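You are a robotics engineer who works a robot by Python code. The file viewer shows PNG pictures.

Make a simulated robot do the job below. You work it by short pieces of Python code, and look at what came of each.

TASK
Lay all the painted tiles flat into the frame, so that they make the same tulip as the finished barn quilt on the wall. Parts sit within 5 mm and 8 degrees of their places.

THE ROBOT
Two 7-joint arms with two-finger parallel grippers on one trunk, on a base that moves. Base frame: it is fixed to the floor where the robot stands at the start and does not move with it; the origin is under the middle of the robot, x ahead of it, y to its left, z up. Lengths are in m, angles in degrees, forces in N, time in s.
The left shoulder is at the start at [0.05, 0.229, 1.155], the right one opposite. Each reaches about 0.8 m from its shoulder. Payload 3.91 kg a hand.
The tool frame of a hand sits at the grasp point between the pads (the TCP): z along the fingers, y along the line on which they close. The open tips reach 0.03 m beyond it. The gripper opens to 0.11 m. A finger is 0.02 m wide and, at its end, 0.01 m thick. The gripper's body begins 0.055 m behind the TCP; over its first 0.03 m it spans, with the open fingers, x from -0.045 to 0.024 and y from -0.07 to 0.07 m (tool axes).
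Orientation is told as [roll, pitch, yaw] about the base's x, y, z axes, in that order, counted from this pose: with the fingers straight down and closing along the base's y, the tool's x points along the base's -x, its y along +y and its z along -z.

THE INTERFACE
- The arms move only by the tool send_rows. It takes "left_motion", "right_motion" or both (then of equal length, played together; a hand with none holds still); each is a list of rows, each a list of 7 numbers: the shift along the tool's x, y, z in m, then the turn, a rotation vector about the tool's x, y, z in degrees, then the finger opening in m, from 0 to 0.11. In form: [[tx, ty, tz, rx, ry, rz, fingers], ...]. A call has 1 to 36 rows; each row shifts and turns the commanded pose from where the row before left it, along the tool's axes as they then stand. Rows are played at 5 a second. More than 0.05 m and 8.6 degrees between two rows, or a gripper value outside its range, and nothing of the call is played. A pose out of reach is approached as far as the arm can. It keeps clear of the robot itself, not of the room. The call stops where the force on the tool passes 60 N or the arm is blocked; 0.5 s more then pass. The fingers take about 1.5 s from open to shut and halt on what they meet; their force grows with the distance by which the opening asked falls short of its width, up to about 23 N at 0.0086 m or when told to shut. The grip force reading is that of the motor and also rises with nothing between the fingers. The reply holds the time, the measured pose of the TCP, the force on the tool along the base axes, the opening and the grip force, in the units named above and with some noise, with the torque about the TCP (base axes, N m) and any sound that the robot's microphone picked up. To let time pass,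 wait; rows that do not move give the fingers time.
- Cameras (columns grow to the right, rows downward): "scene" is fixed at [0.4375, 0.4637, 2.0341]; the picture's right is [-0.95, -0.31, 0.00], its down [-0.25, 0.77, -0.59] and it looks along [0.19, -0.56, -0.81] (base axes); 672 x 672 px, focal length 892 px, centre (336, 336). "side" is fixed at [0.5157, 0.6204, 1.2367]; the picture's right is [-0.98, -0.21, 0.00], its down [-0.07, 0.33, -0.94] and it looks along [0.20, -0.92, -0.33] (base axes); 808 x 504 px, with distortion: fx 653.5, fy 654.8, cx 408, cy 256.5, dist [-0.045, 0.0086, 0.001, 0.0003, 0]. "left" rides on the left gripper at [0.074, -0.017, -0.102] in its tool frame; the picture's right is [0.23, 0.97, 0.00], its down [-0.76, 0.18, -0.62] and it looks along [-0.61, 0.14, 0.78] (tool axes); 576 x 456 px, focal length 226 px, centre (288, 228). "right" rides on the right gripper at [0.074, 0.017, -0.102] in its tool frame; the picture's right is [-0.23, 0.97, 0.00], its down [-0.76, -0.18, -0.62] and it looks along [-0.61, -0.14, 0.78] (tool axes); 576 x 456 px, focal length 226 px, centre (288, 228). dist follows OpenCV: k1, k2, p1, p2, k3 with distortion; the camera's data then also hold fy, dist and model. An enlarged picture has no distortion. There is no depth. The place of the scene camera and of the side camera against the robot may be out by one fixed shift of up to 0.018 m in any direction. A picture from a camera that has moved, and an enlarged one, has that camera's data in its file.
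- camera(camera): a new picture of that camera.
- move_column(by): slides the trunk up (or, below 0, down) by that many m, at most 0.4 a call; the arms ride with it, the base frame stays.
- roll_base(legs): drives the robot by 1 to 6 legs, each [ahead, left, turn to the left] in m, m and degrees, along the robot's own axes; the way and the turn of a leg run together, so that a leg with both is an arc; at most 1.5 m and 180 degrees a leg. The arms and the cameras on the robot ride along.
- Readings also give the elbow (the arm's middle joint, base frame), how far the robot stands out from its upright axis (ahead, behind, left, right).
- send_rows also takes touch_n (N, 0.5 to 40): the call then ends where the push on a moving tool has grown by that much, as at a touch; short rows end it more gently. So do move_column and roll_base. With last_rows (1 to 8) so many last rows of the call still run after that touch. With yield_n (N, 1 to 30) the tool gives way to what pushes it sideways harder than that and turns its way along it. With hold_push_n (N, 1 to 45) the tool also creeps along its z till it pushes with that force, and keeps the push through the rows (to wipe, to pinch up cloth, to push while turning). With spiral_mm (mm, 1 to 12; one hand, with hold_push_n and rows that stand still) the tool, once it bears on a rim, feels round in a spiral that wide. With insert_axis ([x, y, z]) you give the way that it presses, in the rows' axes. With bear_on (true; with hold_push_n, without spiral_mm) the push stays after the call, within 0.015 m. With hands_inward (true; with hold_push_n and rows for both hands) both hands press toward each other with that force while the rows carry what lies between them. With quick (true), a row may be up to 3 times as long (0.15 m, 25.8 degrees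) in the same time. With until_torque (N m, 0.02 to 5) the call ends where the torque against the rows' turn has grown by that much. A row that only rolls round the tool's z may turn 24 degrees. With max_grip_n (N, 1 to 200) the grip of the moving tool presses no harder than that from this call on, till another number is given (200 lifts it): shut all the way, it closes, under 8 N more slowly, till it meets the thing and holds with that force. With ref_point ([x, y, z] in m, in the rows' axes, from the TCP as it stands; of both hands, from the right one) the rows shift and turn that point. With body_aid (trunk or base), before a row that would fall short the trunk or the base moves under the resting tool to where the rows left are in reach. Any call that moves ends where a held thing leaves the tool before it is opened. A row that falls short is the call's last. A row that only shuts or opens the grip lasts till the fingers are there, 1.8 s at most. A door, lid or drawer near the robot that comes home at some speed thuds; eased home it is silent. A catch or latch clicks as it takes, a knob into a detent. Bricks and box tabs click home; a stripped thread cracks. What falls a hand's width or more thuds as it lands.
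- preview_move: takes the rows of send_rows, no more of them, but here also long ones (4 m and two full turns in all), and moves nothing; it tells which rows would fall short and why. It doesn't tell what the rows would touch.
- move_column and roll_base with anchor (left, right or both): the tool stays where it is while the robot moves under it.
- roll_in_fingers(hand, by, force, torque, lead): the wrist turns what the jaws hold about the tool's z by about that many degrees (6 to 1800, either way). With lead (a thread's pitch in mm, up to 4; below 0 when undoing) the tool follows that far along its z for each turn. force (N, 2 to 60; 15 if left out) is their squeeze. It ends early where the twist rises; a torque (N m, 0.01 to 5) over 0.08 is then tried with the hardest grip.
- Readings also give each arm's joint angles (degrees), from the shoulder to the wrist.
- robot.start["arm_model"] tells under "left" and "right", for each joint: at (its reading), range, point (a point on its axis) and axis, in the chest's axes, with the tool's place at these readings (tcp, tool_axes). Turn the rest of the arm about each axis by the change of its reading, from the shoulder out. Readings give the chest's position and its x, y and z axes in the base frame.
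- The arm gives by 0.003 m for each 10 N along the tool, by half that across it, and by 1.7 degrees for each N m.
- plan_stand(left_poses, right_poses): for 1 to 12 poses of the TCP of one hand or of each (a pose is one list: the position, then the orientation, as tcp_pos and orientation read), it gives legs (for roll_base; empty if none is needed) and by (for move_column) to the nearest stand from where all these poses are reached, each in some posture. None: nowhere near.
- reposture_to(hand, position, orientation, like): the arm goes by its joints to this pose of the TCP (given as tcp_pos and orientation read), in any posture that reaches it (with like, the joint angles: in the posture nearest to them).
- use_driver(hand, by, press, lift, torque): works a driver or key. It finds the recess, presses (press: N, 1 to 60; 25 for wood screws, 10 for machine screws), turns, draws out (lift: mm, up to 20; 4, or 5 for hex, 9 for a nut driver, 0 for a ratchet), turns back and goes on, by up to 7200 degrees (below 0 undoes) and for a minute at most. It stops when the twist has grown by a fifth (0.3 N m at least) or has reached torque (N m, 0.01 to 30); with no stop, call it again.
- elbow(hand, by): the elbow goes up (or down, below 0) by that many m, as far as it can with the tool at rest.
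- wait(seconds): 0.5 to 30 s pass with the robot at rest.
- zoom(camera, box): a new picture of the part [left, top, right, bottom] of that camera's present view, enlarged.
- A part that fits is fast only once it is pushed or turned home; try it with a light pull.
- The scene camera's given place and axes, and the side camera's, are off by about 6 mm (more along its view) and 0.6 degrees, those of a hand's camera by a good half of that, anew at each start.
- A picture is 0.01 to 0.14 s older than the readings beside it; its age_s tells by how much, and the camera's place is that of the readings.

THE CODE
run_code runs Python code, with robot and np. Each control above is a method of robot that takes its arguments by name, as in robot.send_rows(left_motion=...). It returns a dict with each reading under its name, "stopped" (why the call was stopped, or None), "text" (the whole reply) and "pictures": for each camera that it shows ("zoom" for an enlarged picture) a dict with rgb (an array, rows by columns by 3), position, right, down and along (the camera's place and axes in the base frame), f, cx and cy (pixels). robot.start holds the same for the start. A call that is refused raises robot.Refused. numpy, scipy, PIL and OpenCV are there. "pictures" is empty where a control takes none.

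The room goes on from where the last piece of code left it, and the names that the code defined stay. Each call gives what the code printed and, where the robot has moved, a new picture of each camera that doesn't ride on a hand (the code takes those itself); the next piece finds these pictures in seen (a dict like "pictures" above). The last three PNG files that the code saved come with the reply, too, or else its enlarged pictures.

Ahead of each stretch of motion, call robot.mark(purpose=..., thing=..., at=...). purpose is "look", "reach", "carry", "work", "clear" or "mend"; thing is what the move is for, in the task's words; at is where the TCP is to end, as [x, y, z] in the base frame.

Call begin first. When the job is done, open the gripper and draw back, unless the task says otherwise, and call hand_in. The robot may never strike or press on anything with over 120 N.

Request:
begin()

```text
The code runs in /workdir/runs/start0.
t: 0.0
left_tcp_pos: [0.4162, -0.0112, 1.1302]
left_orientation: [0.0, 0.0, -0.1]
left_ft_force: [-0.2, 0.2, -0.5]
left_moment: [-0.05, 0.03, 0.01]
left_width: 0.11
left_finger_force: 0.1
left_joint angles: [112.7, 12.2, -88.2, 87.7, -67.9, 97.2, -102.7]
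left_elbow: [0.3324, 0.277, 1.2744]
right_tcp_pos: [0.3186, -0.2693, 1.0567]
right_orientation: [0.1, 0.0, 0.0]
right_ft_force: [1.1, -0.2, -1.2]
right_moment: [0.0, 0.03, -0.01]
right_width: 0.1099
right_finger_force: 0.2
right_joint angles: [-17.0, 123.4, 27.0, 131.8, -61.3, 74.0, -129.4]
right_elbow: [0.119, -0.4822, 1.3171]
trunk travel left (down, up): [-0.375, 0.128]
robot x, y, heading: [-0.0015, 0.0012, -0.1]
stands out: [0.461, 0.295, 0.33, 0.556]
chest position: [0.0006, 0.0001, 1.1545]
chest axes: [[1.0, 0.0, 0.0], [0.0, 1.0, 0.0], [0.0, 0.0, 1.0]]
at 0 s; pictures: scene, side
```

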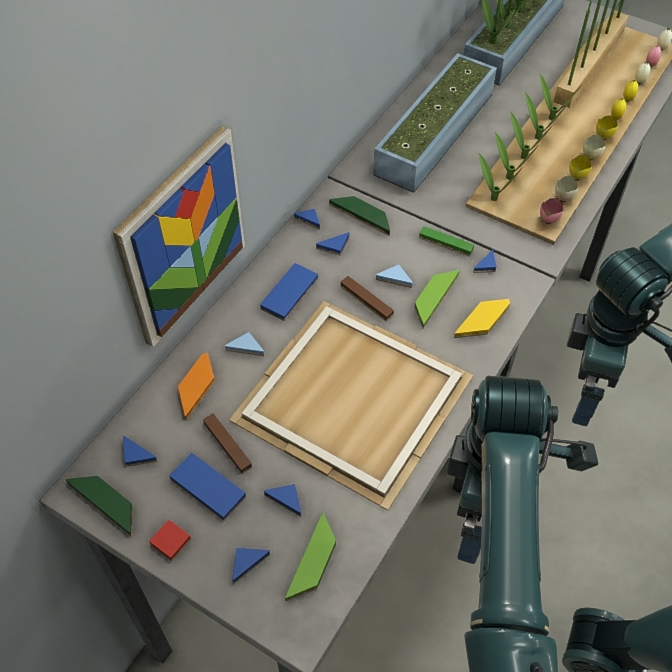

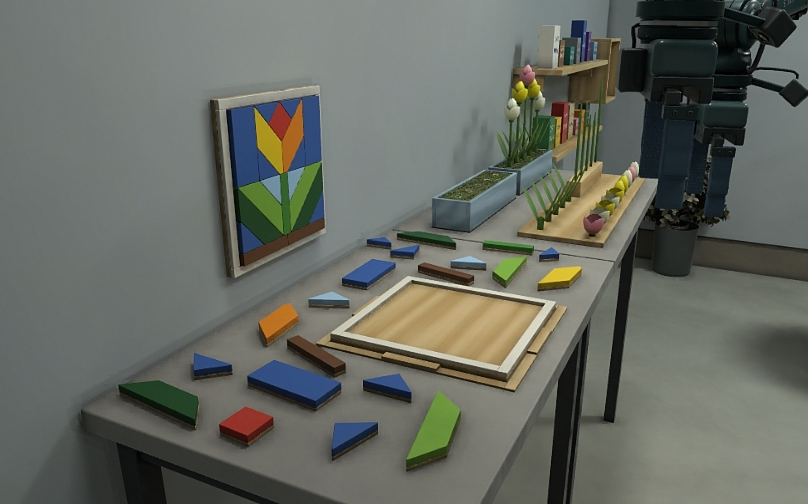

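```python
import numpy as np, cv2, pickle
from PIL import Image
print(robot.start.keys())
for k,v in robot.start['pictures'].items():
    print(k,{a:b for a,b in v.items() if a!='rgb'})
print(robot.start['arm_model'])
z1=robot.zoom(camera='side',box=[190,70,350,290])
print({a:b for a,b in z1['pictures']['zoom'].items() if a!='rgb'}, z1['pictures']['zoom']['rgb'].shape)
z2=robot.zoom(camera='scene',box=[80,120,310,350])
print({a:b for a,b in z2['pictures']['zoom'].items() if a!='rgb'}, z2['pictures']['zoom']['rgb'].shape)
z3=robot.zoom(camera='scene',box=[220,280,480,540])
```

```text
dict_keys(['stopped', 'text', 't', 'left_tcp_pos', 'left_orientation', 'left_ft_force', 'left_moment', 'left_width', 'left_finger_force', 'left_joint angles', 'left_elbow', 'right_tcp_pos', 'right_orientation', 'right_ft_force', 'right_moment', 'right_width', 'right_finger_force', 'right_joint angles', 'right_elbow', 'trunk travel left (down, up)', 'robot x, y, heading', 'stands out', 'chest position', 'chest axes', 'pictures', 'arm_model'])
scene {'position': array([0.4375, 0.4637, 2.0341]), 'right': array([-0.9496, -0.3135,  0.    ]), 'down': array([-0.2526,  0.7652, -0.5921]), 'along': array([ 0.1856, -0.5623, -0.8058]), 'f': 892.2, 'cx': 336.0, 'cy': 336.0, 'age_s': 0.126}
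right {'position': array([ 0.2443, -0.2518,  1.16  ]), 'right': array([0.2258, 0.9742, 0.0015]), 'down': array([ 0.7619, -0.1776,  0.623 ]), 'along': array([ 0.6071, -0.1395, -0.7823]), 'f': 225.6, 'cx': 288.0, 'cy': 228.0, 'age_s': 0.115}
left {'position': array([ 0.3436, -0.0282,  1.231 ]), 'right': array([-2.269e-01,  9.739e-01, -1.000e-04]), 'down': array([0.7601, 0.1772, 0.6252]), 'along': array([ 0.6089,  0.1417, -0.7805]), 'f': 225.6, 'cx': 288.0, 'cy': 228.0, 'age_s': 0.101}
side {'position': array([0.5157, 0.6204, 1.2367]), 'right': array([-0.9772, -0.2121,  0.    ]), 'down': array([-0.0706,  0.325 , -0.9431]), 'along': array([ 0.2001, -0.9216, -0.3326]), 'f': 653.5, 'cx': 408.0, 'cy': 256.5, 'fy': 654.8, 'dist': array([-0.045 ,  0.0086,  0.001 ,  0.0003,  0.    ]), 'model': 'radial', 'age_s': 0.106}
{'left': {'at': [112.73, 12.19, -88.19, 87.75, -67.93, 97.21, -102.68], 'range': [[-66.0, 170.0], [-23.0, 147.0], [-147.0, 147.0], [2.0, 144.0], [-164.0, 164.0], [-115.0, 115.0], [-172.0, 172.0]], 'point': [[0.05, 0.1646, 0.0], [0.05, 0.229, 0.0], [0.1338, 0.2486, 0.0351], [0.3331, 0.2749, 0.1193], [0.3719, 0.187, 0.1388], [0.4163, -0.0105, 0.1644], [0.4163, -0.0105, 0.1094]], 'axis': [[0.0, -1.0, 0.0], [-0.3863, 0.0, 0.9224], [-0.9016, -0.2111, -0.3776], [0.3923, -0.0309, -0.9193], [-0.2177, 0.9679, -0.1255], [0.9756, 0.2194, 0.0002], [-0.0002, 0.0, 1.0]], 'slides': [False, False, False, False, False, False, False], 'tcp': [0.4164, -0.0105, -0.0256], 'tool_axes': [[-1.0, 0.0002, -0.0002], [0.0002, 1.0, 0.0], [0.0002, 0.0, -1.0]]}, 'right': {'at': [-17.0, 123.4, 27.02, 131.79, -61.35, 74.01, -129.42], 'range': [[-66.0, 170.0], [-23.0, 147.0], [-147.0, 147.0], [2.0, 144.0], [-164.0, 164.0], [-115.0, 115.0], [-172.0, 172.0]], 'point': [[0.05, -0.1646, 0.0], [0.05, -0.229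, 0.0], [0.065, -0.3066, 0.049], [0.1191, -0.4828, 0.1653], [0.193, -0.4206, 0.1481], [0.3176, -0.2691, 0.0921], [0.3176, -0.269, 0.0371]], 'axis': [[0.0, -1.0, 0.0], [-0.9563, 0.0, 0.2923], [0.1609, -0.8348, 0.5265], [-0.2171, 0.4904, 0.844], [0.6106, 0.7428, -0.2746], [-0.7724, 0.6351, 0.0004], [0.0003, 0.001, -1.0]], 'slides': [False, False, False, False, False, False, False], 'tcp': [0.3176, -0.2689, -0.0979], 'tool_axes': [[-1.0, 0.0002, -0.0003], [0.0002, 1.0, 0.001], [0.0003, 0.001, -1.0]]}}
{'position': array([0.5157, 0.6204, 1.2367]), 'right': array([-0.9772, -0.2121,  0.    ]), 'down': array([-0.0706,  0.325 , -0.9431]), 'along': array([ 0.2001, -0.9216, -0.3326]), 'f': 1494.7, 'cx': 722.0, 'cy': 429.9, 'age_s': 0.106} (507, 808, 3)
{'position': array([0.4375, 0.4637, 2.0341]), 'right': array([-0.9496, -0.3135,  0.    ]), 'down': array([-0.2526,  0.7652, -0.5921]), 'along': array([ 0.1856, -0.5623, -0.8058]), 'f': 2606.8, 'cx': 748.0, 'cy': 631.1, 'age_s': 0.126} (672, 672, 3)
at 0 s; pictures: 002_zoom.png, 003_zoom.png, 004_zoom.png
```

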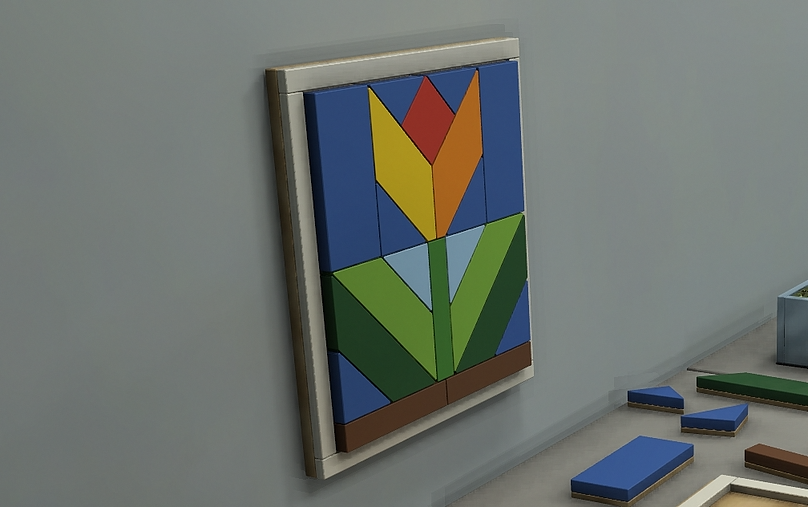

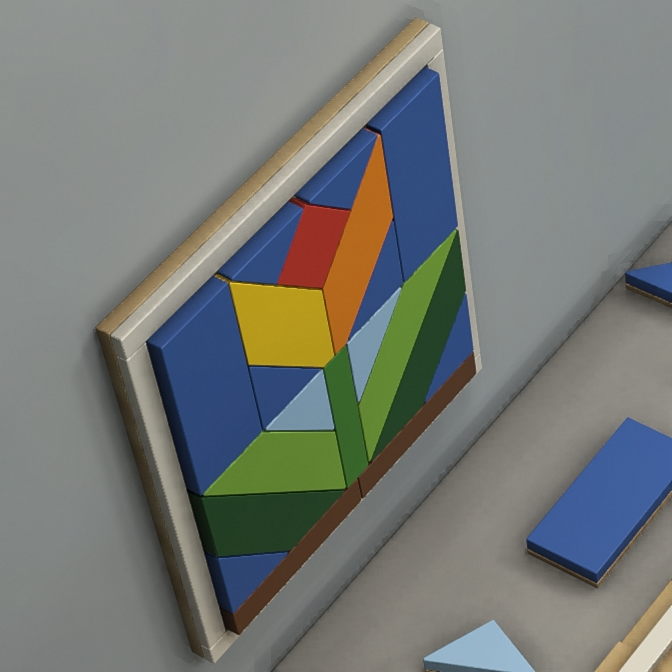

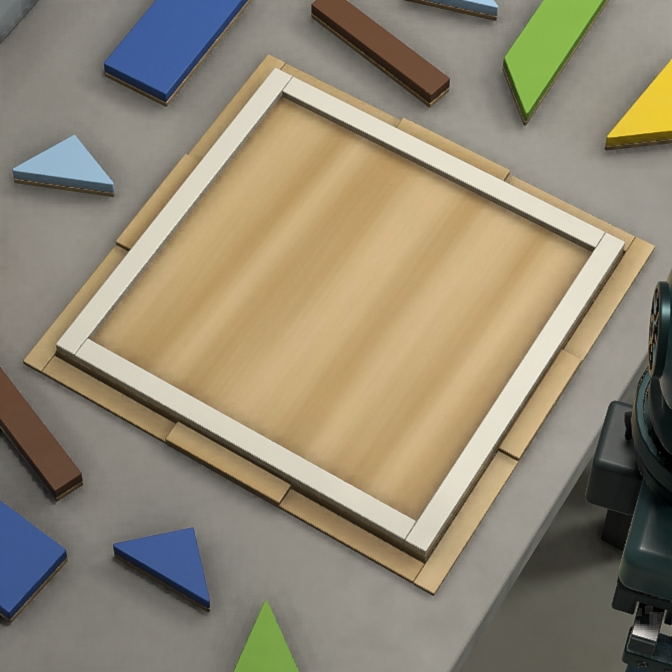

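```python
def save(p,name,scale=1):
    im=p['rgb'] if isinstance(p,dict) else p
    im=np.asarray(im).astype(np.uint8)
    if scale!=1: im=cv2.resize(im,None,fx=scale,fy=scale,interpolation=cv2.INTER_CUBIC)
    Image.fromarray(im).save(name)
S0=robot.start['pictures']
save(S0['left'],'l0.png',2); save(S0['right'],'r0.png',2)
save(S0['scene'],'s0.png',2)
print(z3['pictures']['zoom']['f'])
```

```text
2306.0
at 0 s; pictures: l0.png, r0.png, s0.png
```

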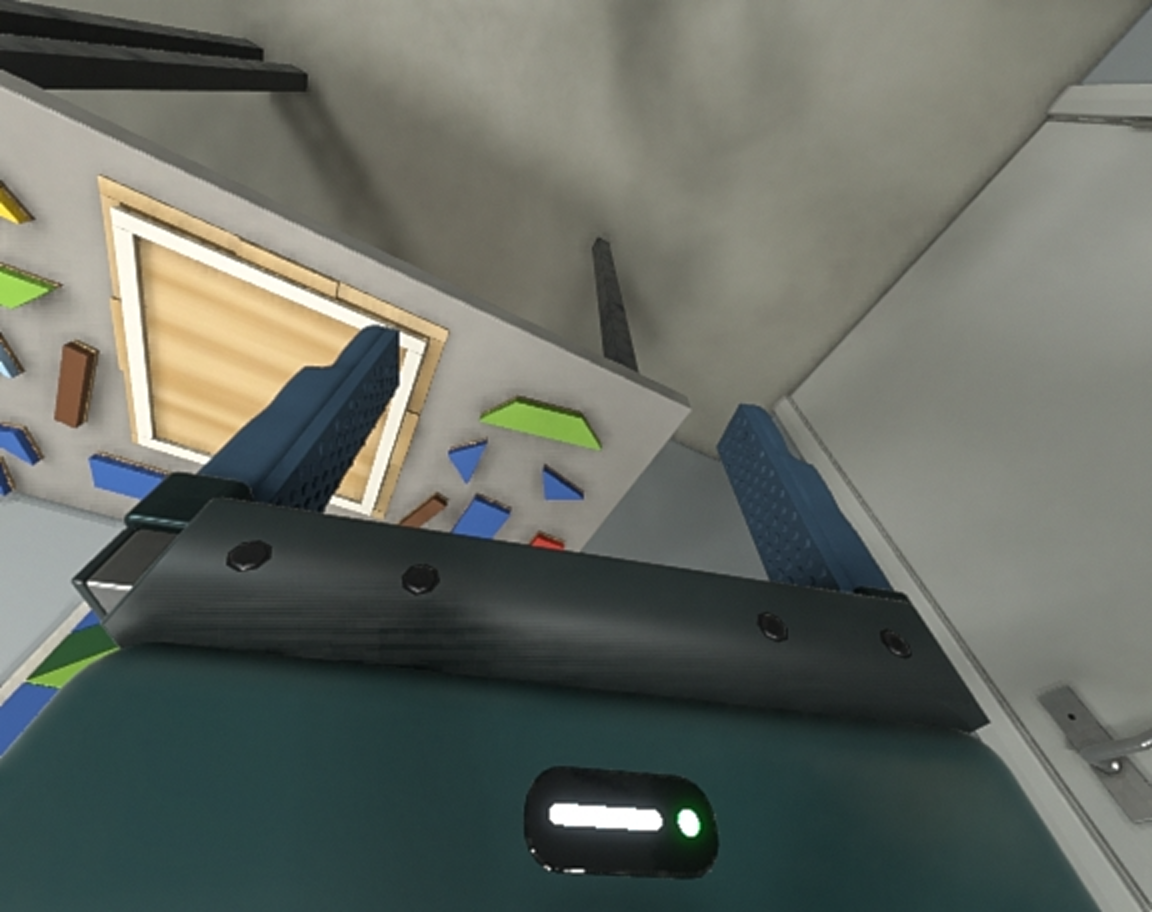

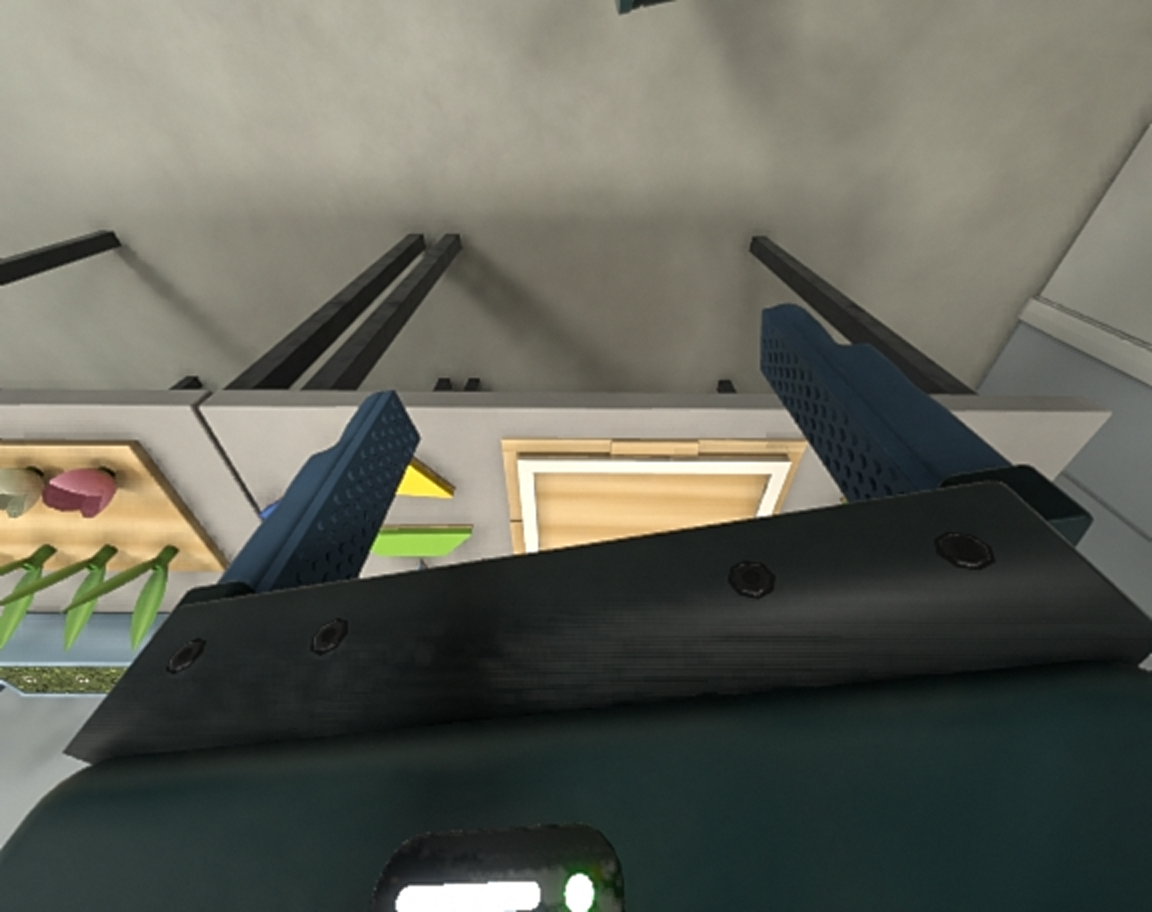

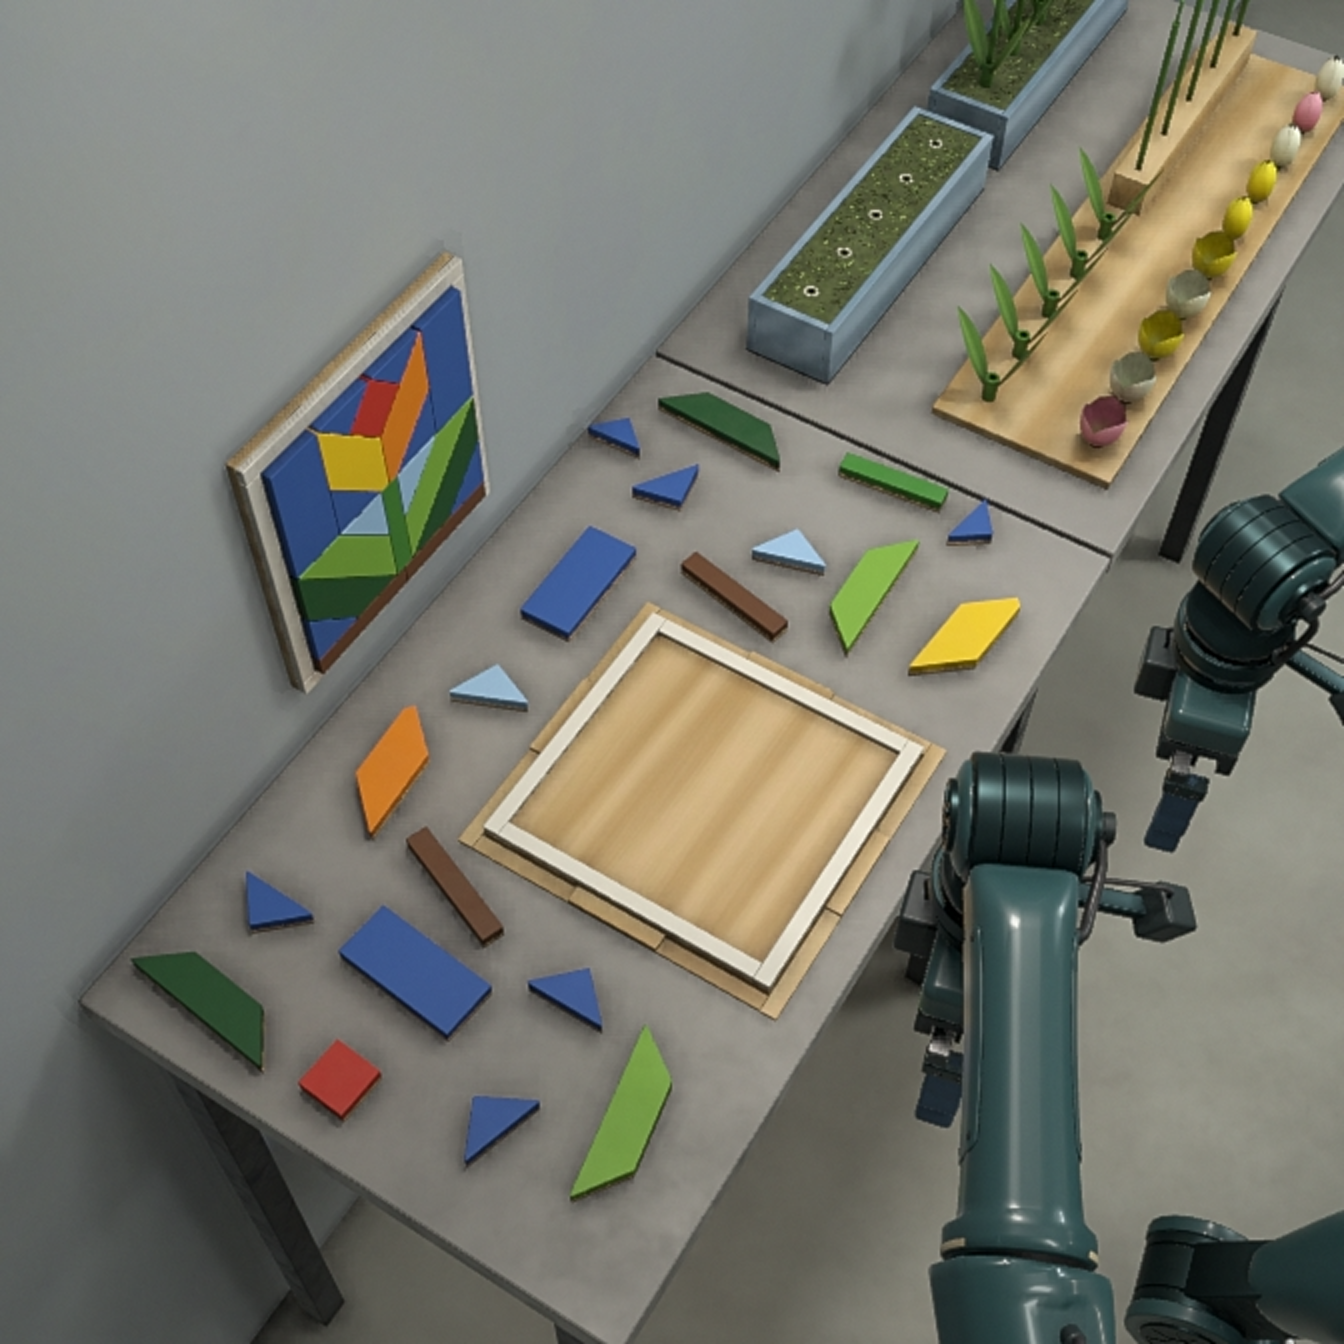

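```python
def ray(p,uv):
    uv=np.atleast_2d(np.array(uv,float))
    x=(uv[:,0]-p['cx'])/p['f']; y=(uv[:,1]-p['cy'])/p.get('fy',p['f'])
    if p.get('dist') is not None:
        pts=cv2.undistortPoints(np.stack([x,y],1).reshape(-1,1,2),np.eye(3),np.array(p['dist'],float)).reshape(-1,2); x,y=pts[:,0],pts[:,1]
    d=x[:,None]*p['right']+y[:,None]*p['down']+p['along']
    return d
def proj(p,X):
    X=np.atleast_2d(np.array(X,float))-p['position']
    z=X@p['along']; x=X@p['right']/z; y=X@p['down']/z
    if p.get('dist') is not None:
        k1,k2,p1,p2,k3=p['dist']; r2=x*x+y*y; s=1+k1*r2+k2*r2*r2+k3*r2**3
        x,y=x*s+2*p1*x*y+p2*(r2+2*x*x), y*s+p1*(r2+2*y*y)+2*p2*x*y
    return np.stack([p['cx']+p['f']*x,p['cy']+p.get('fy',p['f'])*y],1)
def onz(p,uv,z):
    d=ray(p,uv); t=(z-p['position'][2])/d[:,2]
    return p['position']+t[:,None]*d
def tri(obs):
    A=np.zeros((3,3));b=np.zeros(3)
    for p,uv in obs:
        d=ray(p,uv)[0]; d/=np.linalg.norm(d); M=np.eye(3)-np.outer(d,d); A+=M; b+=M@p['position']
    X=np.linalg.solve(A,b)
    return X,[np.round(proj(p,X)[0]-uv,1) for p,uv in obs]
zs=robot.zoom(camera='side',box=[305,245,585,420])['pictures']['zoom']
save(zs,'a.png',2)
zc=z3['pictures']['zoom']; save(zc,'b.png',2)
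```

```text
at 0 s; pictures: a.png, b.png
```

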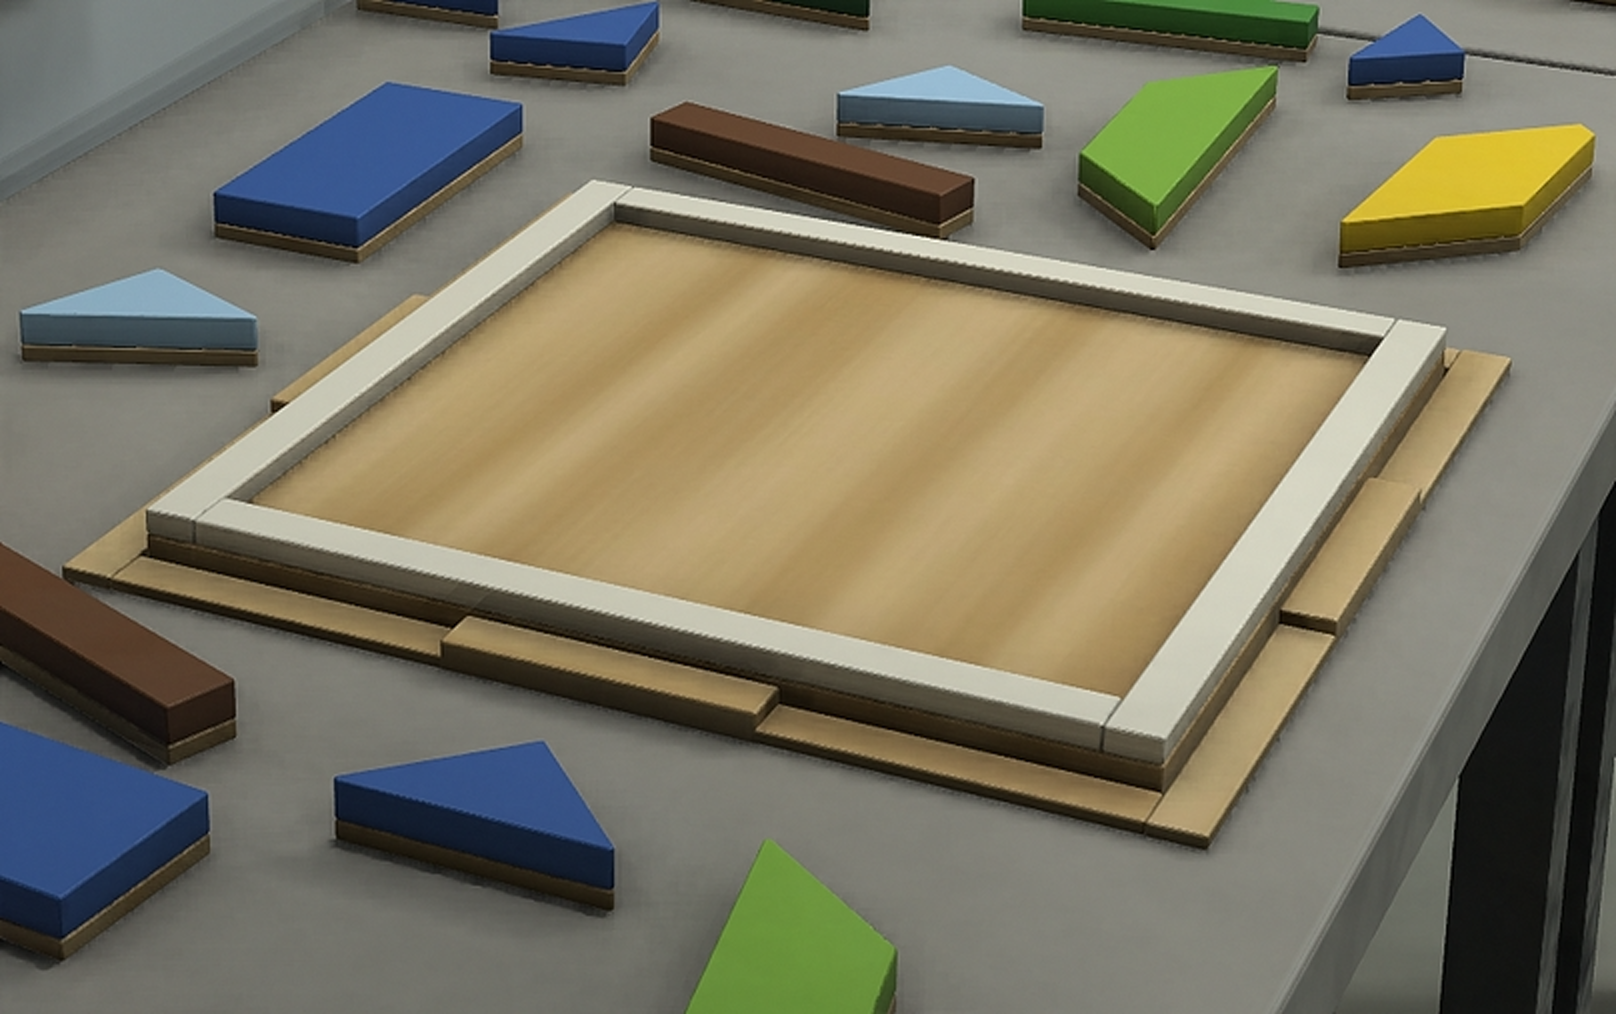

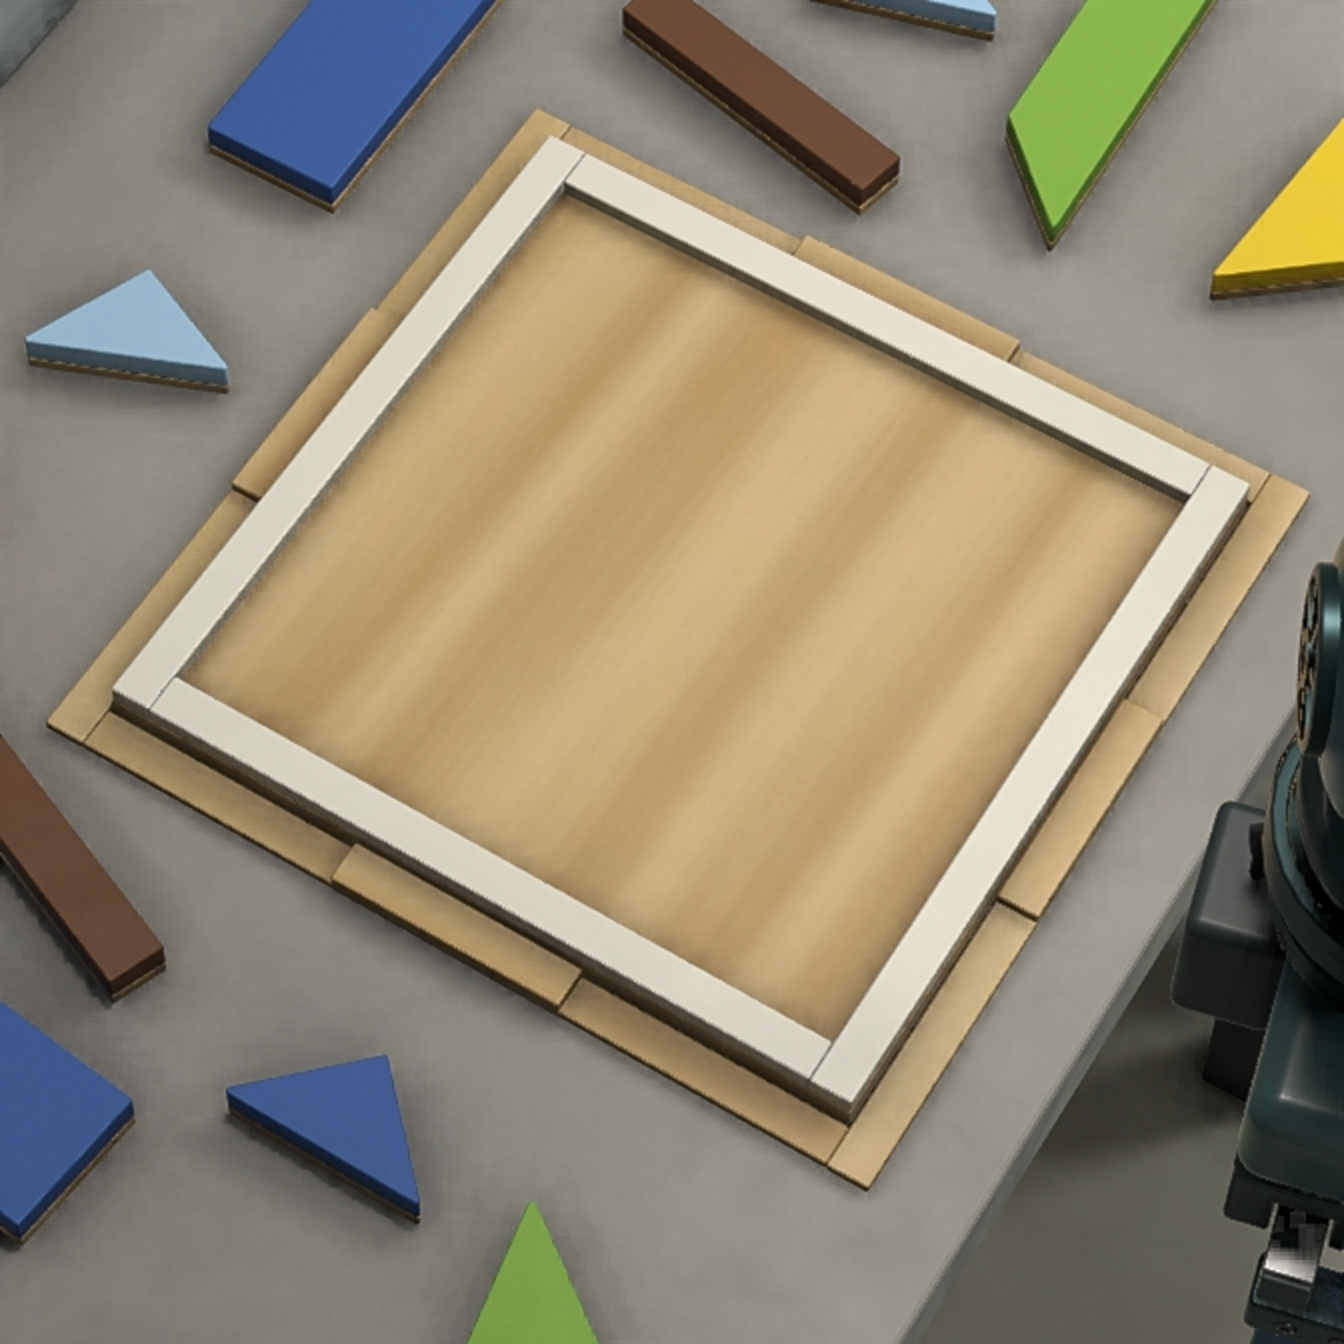

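```python
pairs={'outer far-right':((553,137),(593,180)),'outer near-right':((1248,483),(1445,327)),'outer near-left':((851,1103),(1166,738)),'outer far-left':((113,691),(146,509)),
'in fr':((566,183),(616,202)),'in nr':((1188,495),(1374,342)),'in nl':((831,1043),(1120,698)),'in fl':((177,678),(227,498)),
'floor fr':((566,194),(616,222)),
'tri a':((386,1054),(544,740)),'tri b':((227,1089),(335,777)),'tri c':((418,1200),(613,851)),'tri c bot':((419,1221),(613,909)),
'lb a':((150,269),(158,268)),'lb c':((228,370),(256,318)),'lb bot':((228,392),(257,366)),'rect':((331,189),(358,218)),'rect bot':((332,211),(359,262))}
for k,(a,b) in pairs.items():
    X,r=tri([(zc,np.array(a)/2),(zs,np.array(b)/2)]); print(k,X.round(4),r)
```

```text
outer far-right [ 0.7494 -0.4411  0.8171] [array([4.6, 0.9]), array([-5. , -0.7])]
outer near-right [ 0.493  -0.3753  0.8195] [array([7.8, 2.9]), array([-9.4, -1.8])]
outer near-left [ 0.5523 -0.1298  0.8179] [array([7.3, 2.5]), array([-10.1,  -2. ])]
outer far-left [ 0.8103 -0.1938  0.8161] [array([3.3, 0.3]), array([-4. , -0.4])]
in fr [ 0.7387 -0.4238  0.8174] [array([5., 1.]), array([-5.6, -0.8])]
in nr [ 0.5112 -0.3672  0.8165] [array([6.3, 2.2]), array([-7.6, -1.4])]
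in nl [ 0.5636 -0.1468  0.8173] [array([6.9, 2.3]), array([-9.2, -1.8])]
in fl [ 0.7928 -0.2045  0.816 ] [array([4.1, 0.5]), array([-5. , -0.5])]
floor fr [ 0.7389 -0.4243  0.8106] [array([5.1, 1. ]), array([-5.6, -0.8])]
tri a [ 0.6876 -0.1044  0.8147] [array([5.3, 1. ]), array([-7., -1.])]
tri b [ 0.7285 -0.0796  0.8141] [array([4.2, 0.6]), array([-5.6, -0.7])]
tri c [ 0.6634 -0.0644  0.813 ] [array([5.5, 1.2]), array([-7.6, -1.1])]
tri c bot [ 0.6634 -0.0645  0.7987] [array([5.7, 1.2]), array([-7.8, -1.2])]
lb a [ 0.8592 -0.3488  0.8151] [array([3.4, 0.3]), array([-3.8, -0.4])]
lb c [ 0.82   -0.3186  0.8154] [array([3.6, 0.4]), array([-4.1, -0.4])]
lb bot [ 0.8213 -0.3205  0.7997] [array([4.3, 0.5]), array([-5. , -0.6])]
rect [ 0.813  -0.3982  0.8157] [array([4.6, 0.7]), array([-5.1, -0.6])]
rect bot [ 0.814  -0.4005  0.8004] [array([5. , 0.7]), array([-5.6, -0.7])]
at 0 s; pictures: none, as the robot has not moved
```

```python
def zoom(cam,box):
    return robot.zoom(camera=cam,box=[int(b) for b in box])['pictures']['zoom']
def mosaic(cam,x0,y0,x1,y1,K=5):
    base=robot.camera(camera=cam)['pictures'][cam]
    H,W=base['rgb'].shape[:2]
    bw,bh=int(W/K),int(H/K)
    big=dict(position=base['position'],right=base['right'],down=base['down'],along=base['along'],f=base['f']*K,cx=(base['cx']-x0)*K,cy=(base['cy']-y0)*K)
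    w,h=(x1-x0)*K,(y1-y0)*K
    acc=np.zeros((h,w,3),np.float32); wt=np.zeros((h,w),np.float32)
    xs=np.linspace(x0,x1-bw,int(np.ceil((x1-x0-bw)/(bw*0.85)))+1); ys=np.linspace(y0,y1-bh,int(np.ceil((y1-y0-bh)/(bh*0.85)))+1)
    for y in ys:
        for x in xs:
            z=zoom(cam,[int(x),int(y),int(x)+bw,int(y)+bh])
            s=big['f']/z['f']
            # continuous coords: pixel i covers [i,i+1)
            M=np.array([[s,0,big['cx']-s*z['cx']+0.5*s-0.5],[0,s,big['cy']-s*z['cy']+0.5*s-0.5]])
            hh,ww=z['rgb'].shape[:2]
            wy=np.minimum(np.arange(hh),np.arange(hh)[::-1]); wx=np.minimum(np.arange(ww),np.arange(ww)[::-1])
            ww_=np.clip(np.minimum(wy[:,None],wx[None,:])-2,0,40).astype(np.float32)
            a=cv2.warpAffine(z['rgb'].astype(np.float32),M,(w,h),flags=cv2.INTER_CUBIC); b=cv2.warpAffine(ww_,M,(w,h))
            acc+=a*b[...,None]; wt+=b
    big['rgb']=np.clip(acc/np.maximum(wt,1e-6)[...,None],0,255).astype(np.uint8)
    return big
SC=mosaic('scene',30,110,580,640,5)
SD=mosaic('side',70,70,660,500,5)
print(SC['rgb'].shape,SD['rgb'].shape)
def rectify(p,o,ex,ey,w,h,res):
    j,i=np.meshgrid(np.arange(w)+0.5,np.arange(h)+0.5)
    X=np.array(o)+j[...,None]*res*np.array(ex)+i[...,None]*res*np.array(ey)
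    uv=proj(p,X.reshape(-1,3)).reshape(h,w,2).astype(np.float32)-0.5
    return cv2.remap(p['rgb'],uv[...,0],uv[...,1],cv2.INTER_CUBIC)
save(SC,'sc.png'); save(SD,'sd.png')
o=rectify(SC,[1.15,0.3,0.815],[0,-1,0],[-1,0,0],1600,1150,0.00065); save(o,'ortho.png')
```

```text
(2650, 2750, 3) (2150, 2950, 3)
at 0 s; pictures: ortho.png
```

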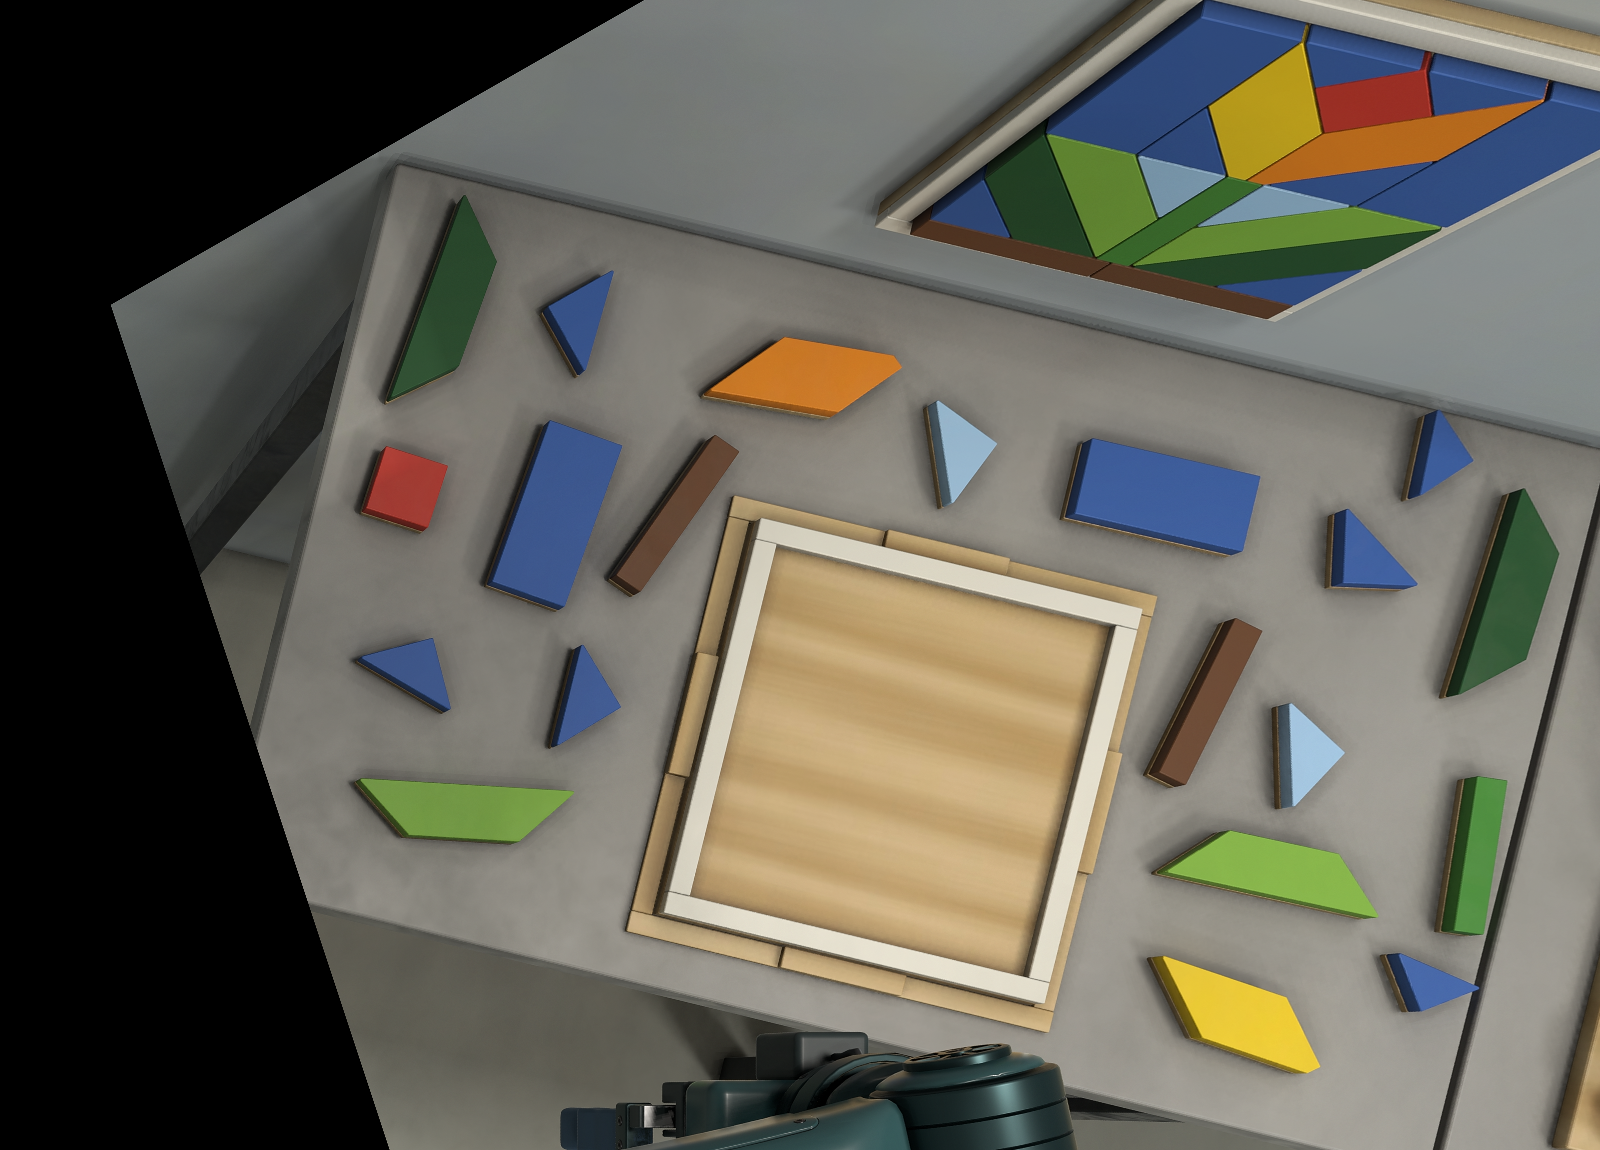

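```python
def crop(p,x0,y0,x1,y1,s=1):
    q=dict(p); q['rgb']=cv2.resize(p['rgb'][y0:y1,x0:x1],None,fx=s,fy=s,interpolation=cv2.INTER_CUBIC) if s!=1 else p['rgb'][y0:y1,x0:x1].copy()
    q['f']=p['f']*s; q['cx']=(p['cx']-x0)*s; q['cy']=(p['cy']-y0)*s
    if 'fy' in p: q['fy']=p['fy']*s
    return q
qa=crop(SD,640,30,1340,1100,1); qb=crop(SC,380,50,1120,1220,1)
save(qa,'qa.png'); save(qb,'qb.png')
```

```text
at 0 s; pictures: qa.png, qb.png
```

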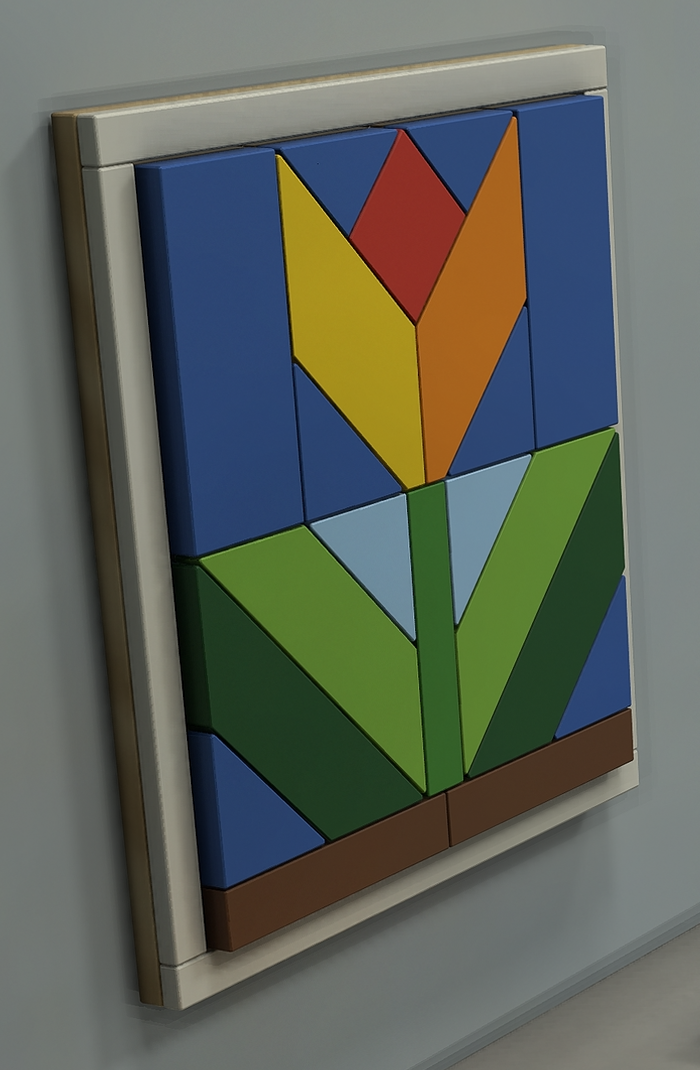

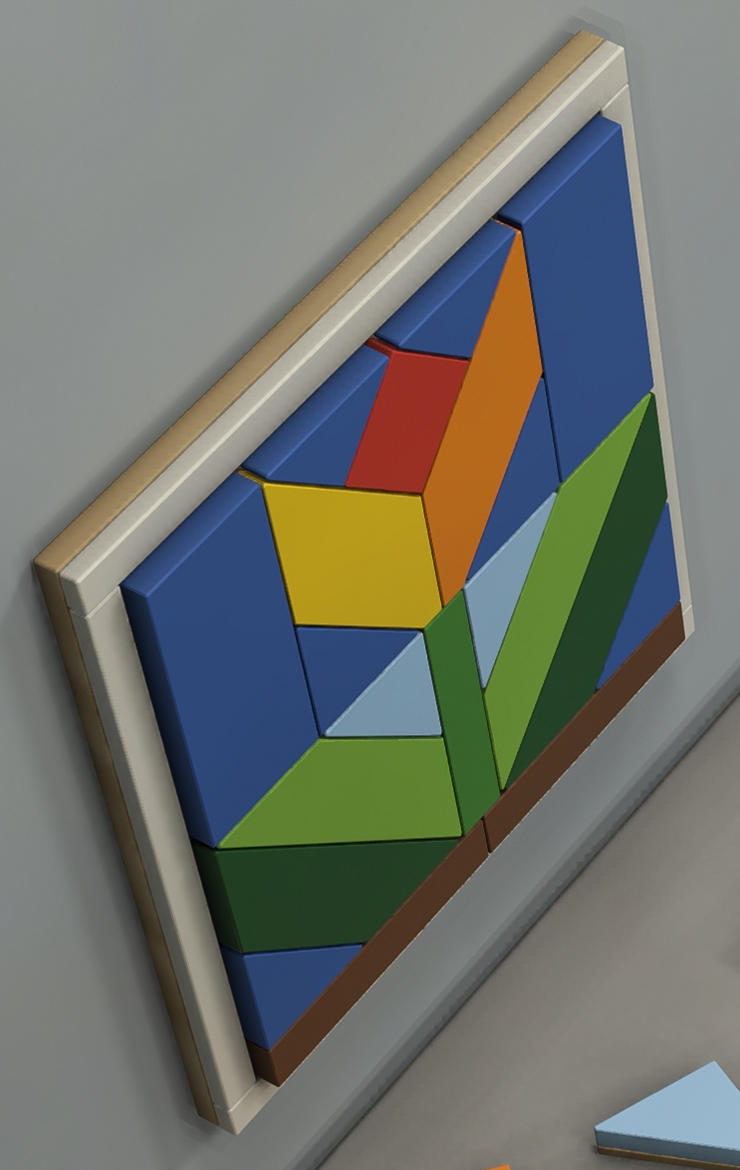

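```python
A=np.array([(160,168),(603,96),(633,762),(230,951)],float); B=np.array([(143,596),(621,125),(686,638),(277,1087)],float)
Q=np.array([tri([(qa,a),(qb,b)])[0] for a,b in zip(A,B)]); print(Q.round(4), np.linalg.norm(Q-np.roll(Q,1,0),axis=1))
D=np.array([(50,50),(1150,50),(1150,1150),(50,1150)],np.float32)
H=cv2.getPerspectiveTransform(A.astype(np.float32),D); wa=cv2.warpPerspective(qa['rgb'],H,(1200,1200),flags=cv2.INTER_CUBIC)
save(np.clip(wa*1.5,0,255),'wa.png')
H=cv2.getPerspectiveTransform(B.astype(np.float32),D); wb=cv2.warpPerspective(qb['rgb'],H,(1200,1200),flags=cv2.INTER_CUBIC)
save(np.clip(wb*1.4,0,255),'wb.png')
```

```text
[[ 0.9598 -0.2402  1.1261]
 [ 0.9067 -0.4576  1.1263]
 [ 0.91   -0.4658  0.8877]
 [ 0.9629 -0.2461  0.8889]] [0.23720457 0.22380681 0.23879077 0.22599054]
at 0 s; pictures: wa.png, wb.png
```

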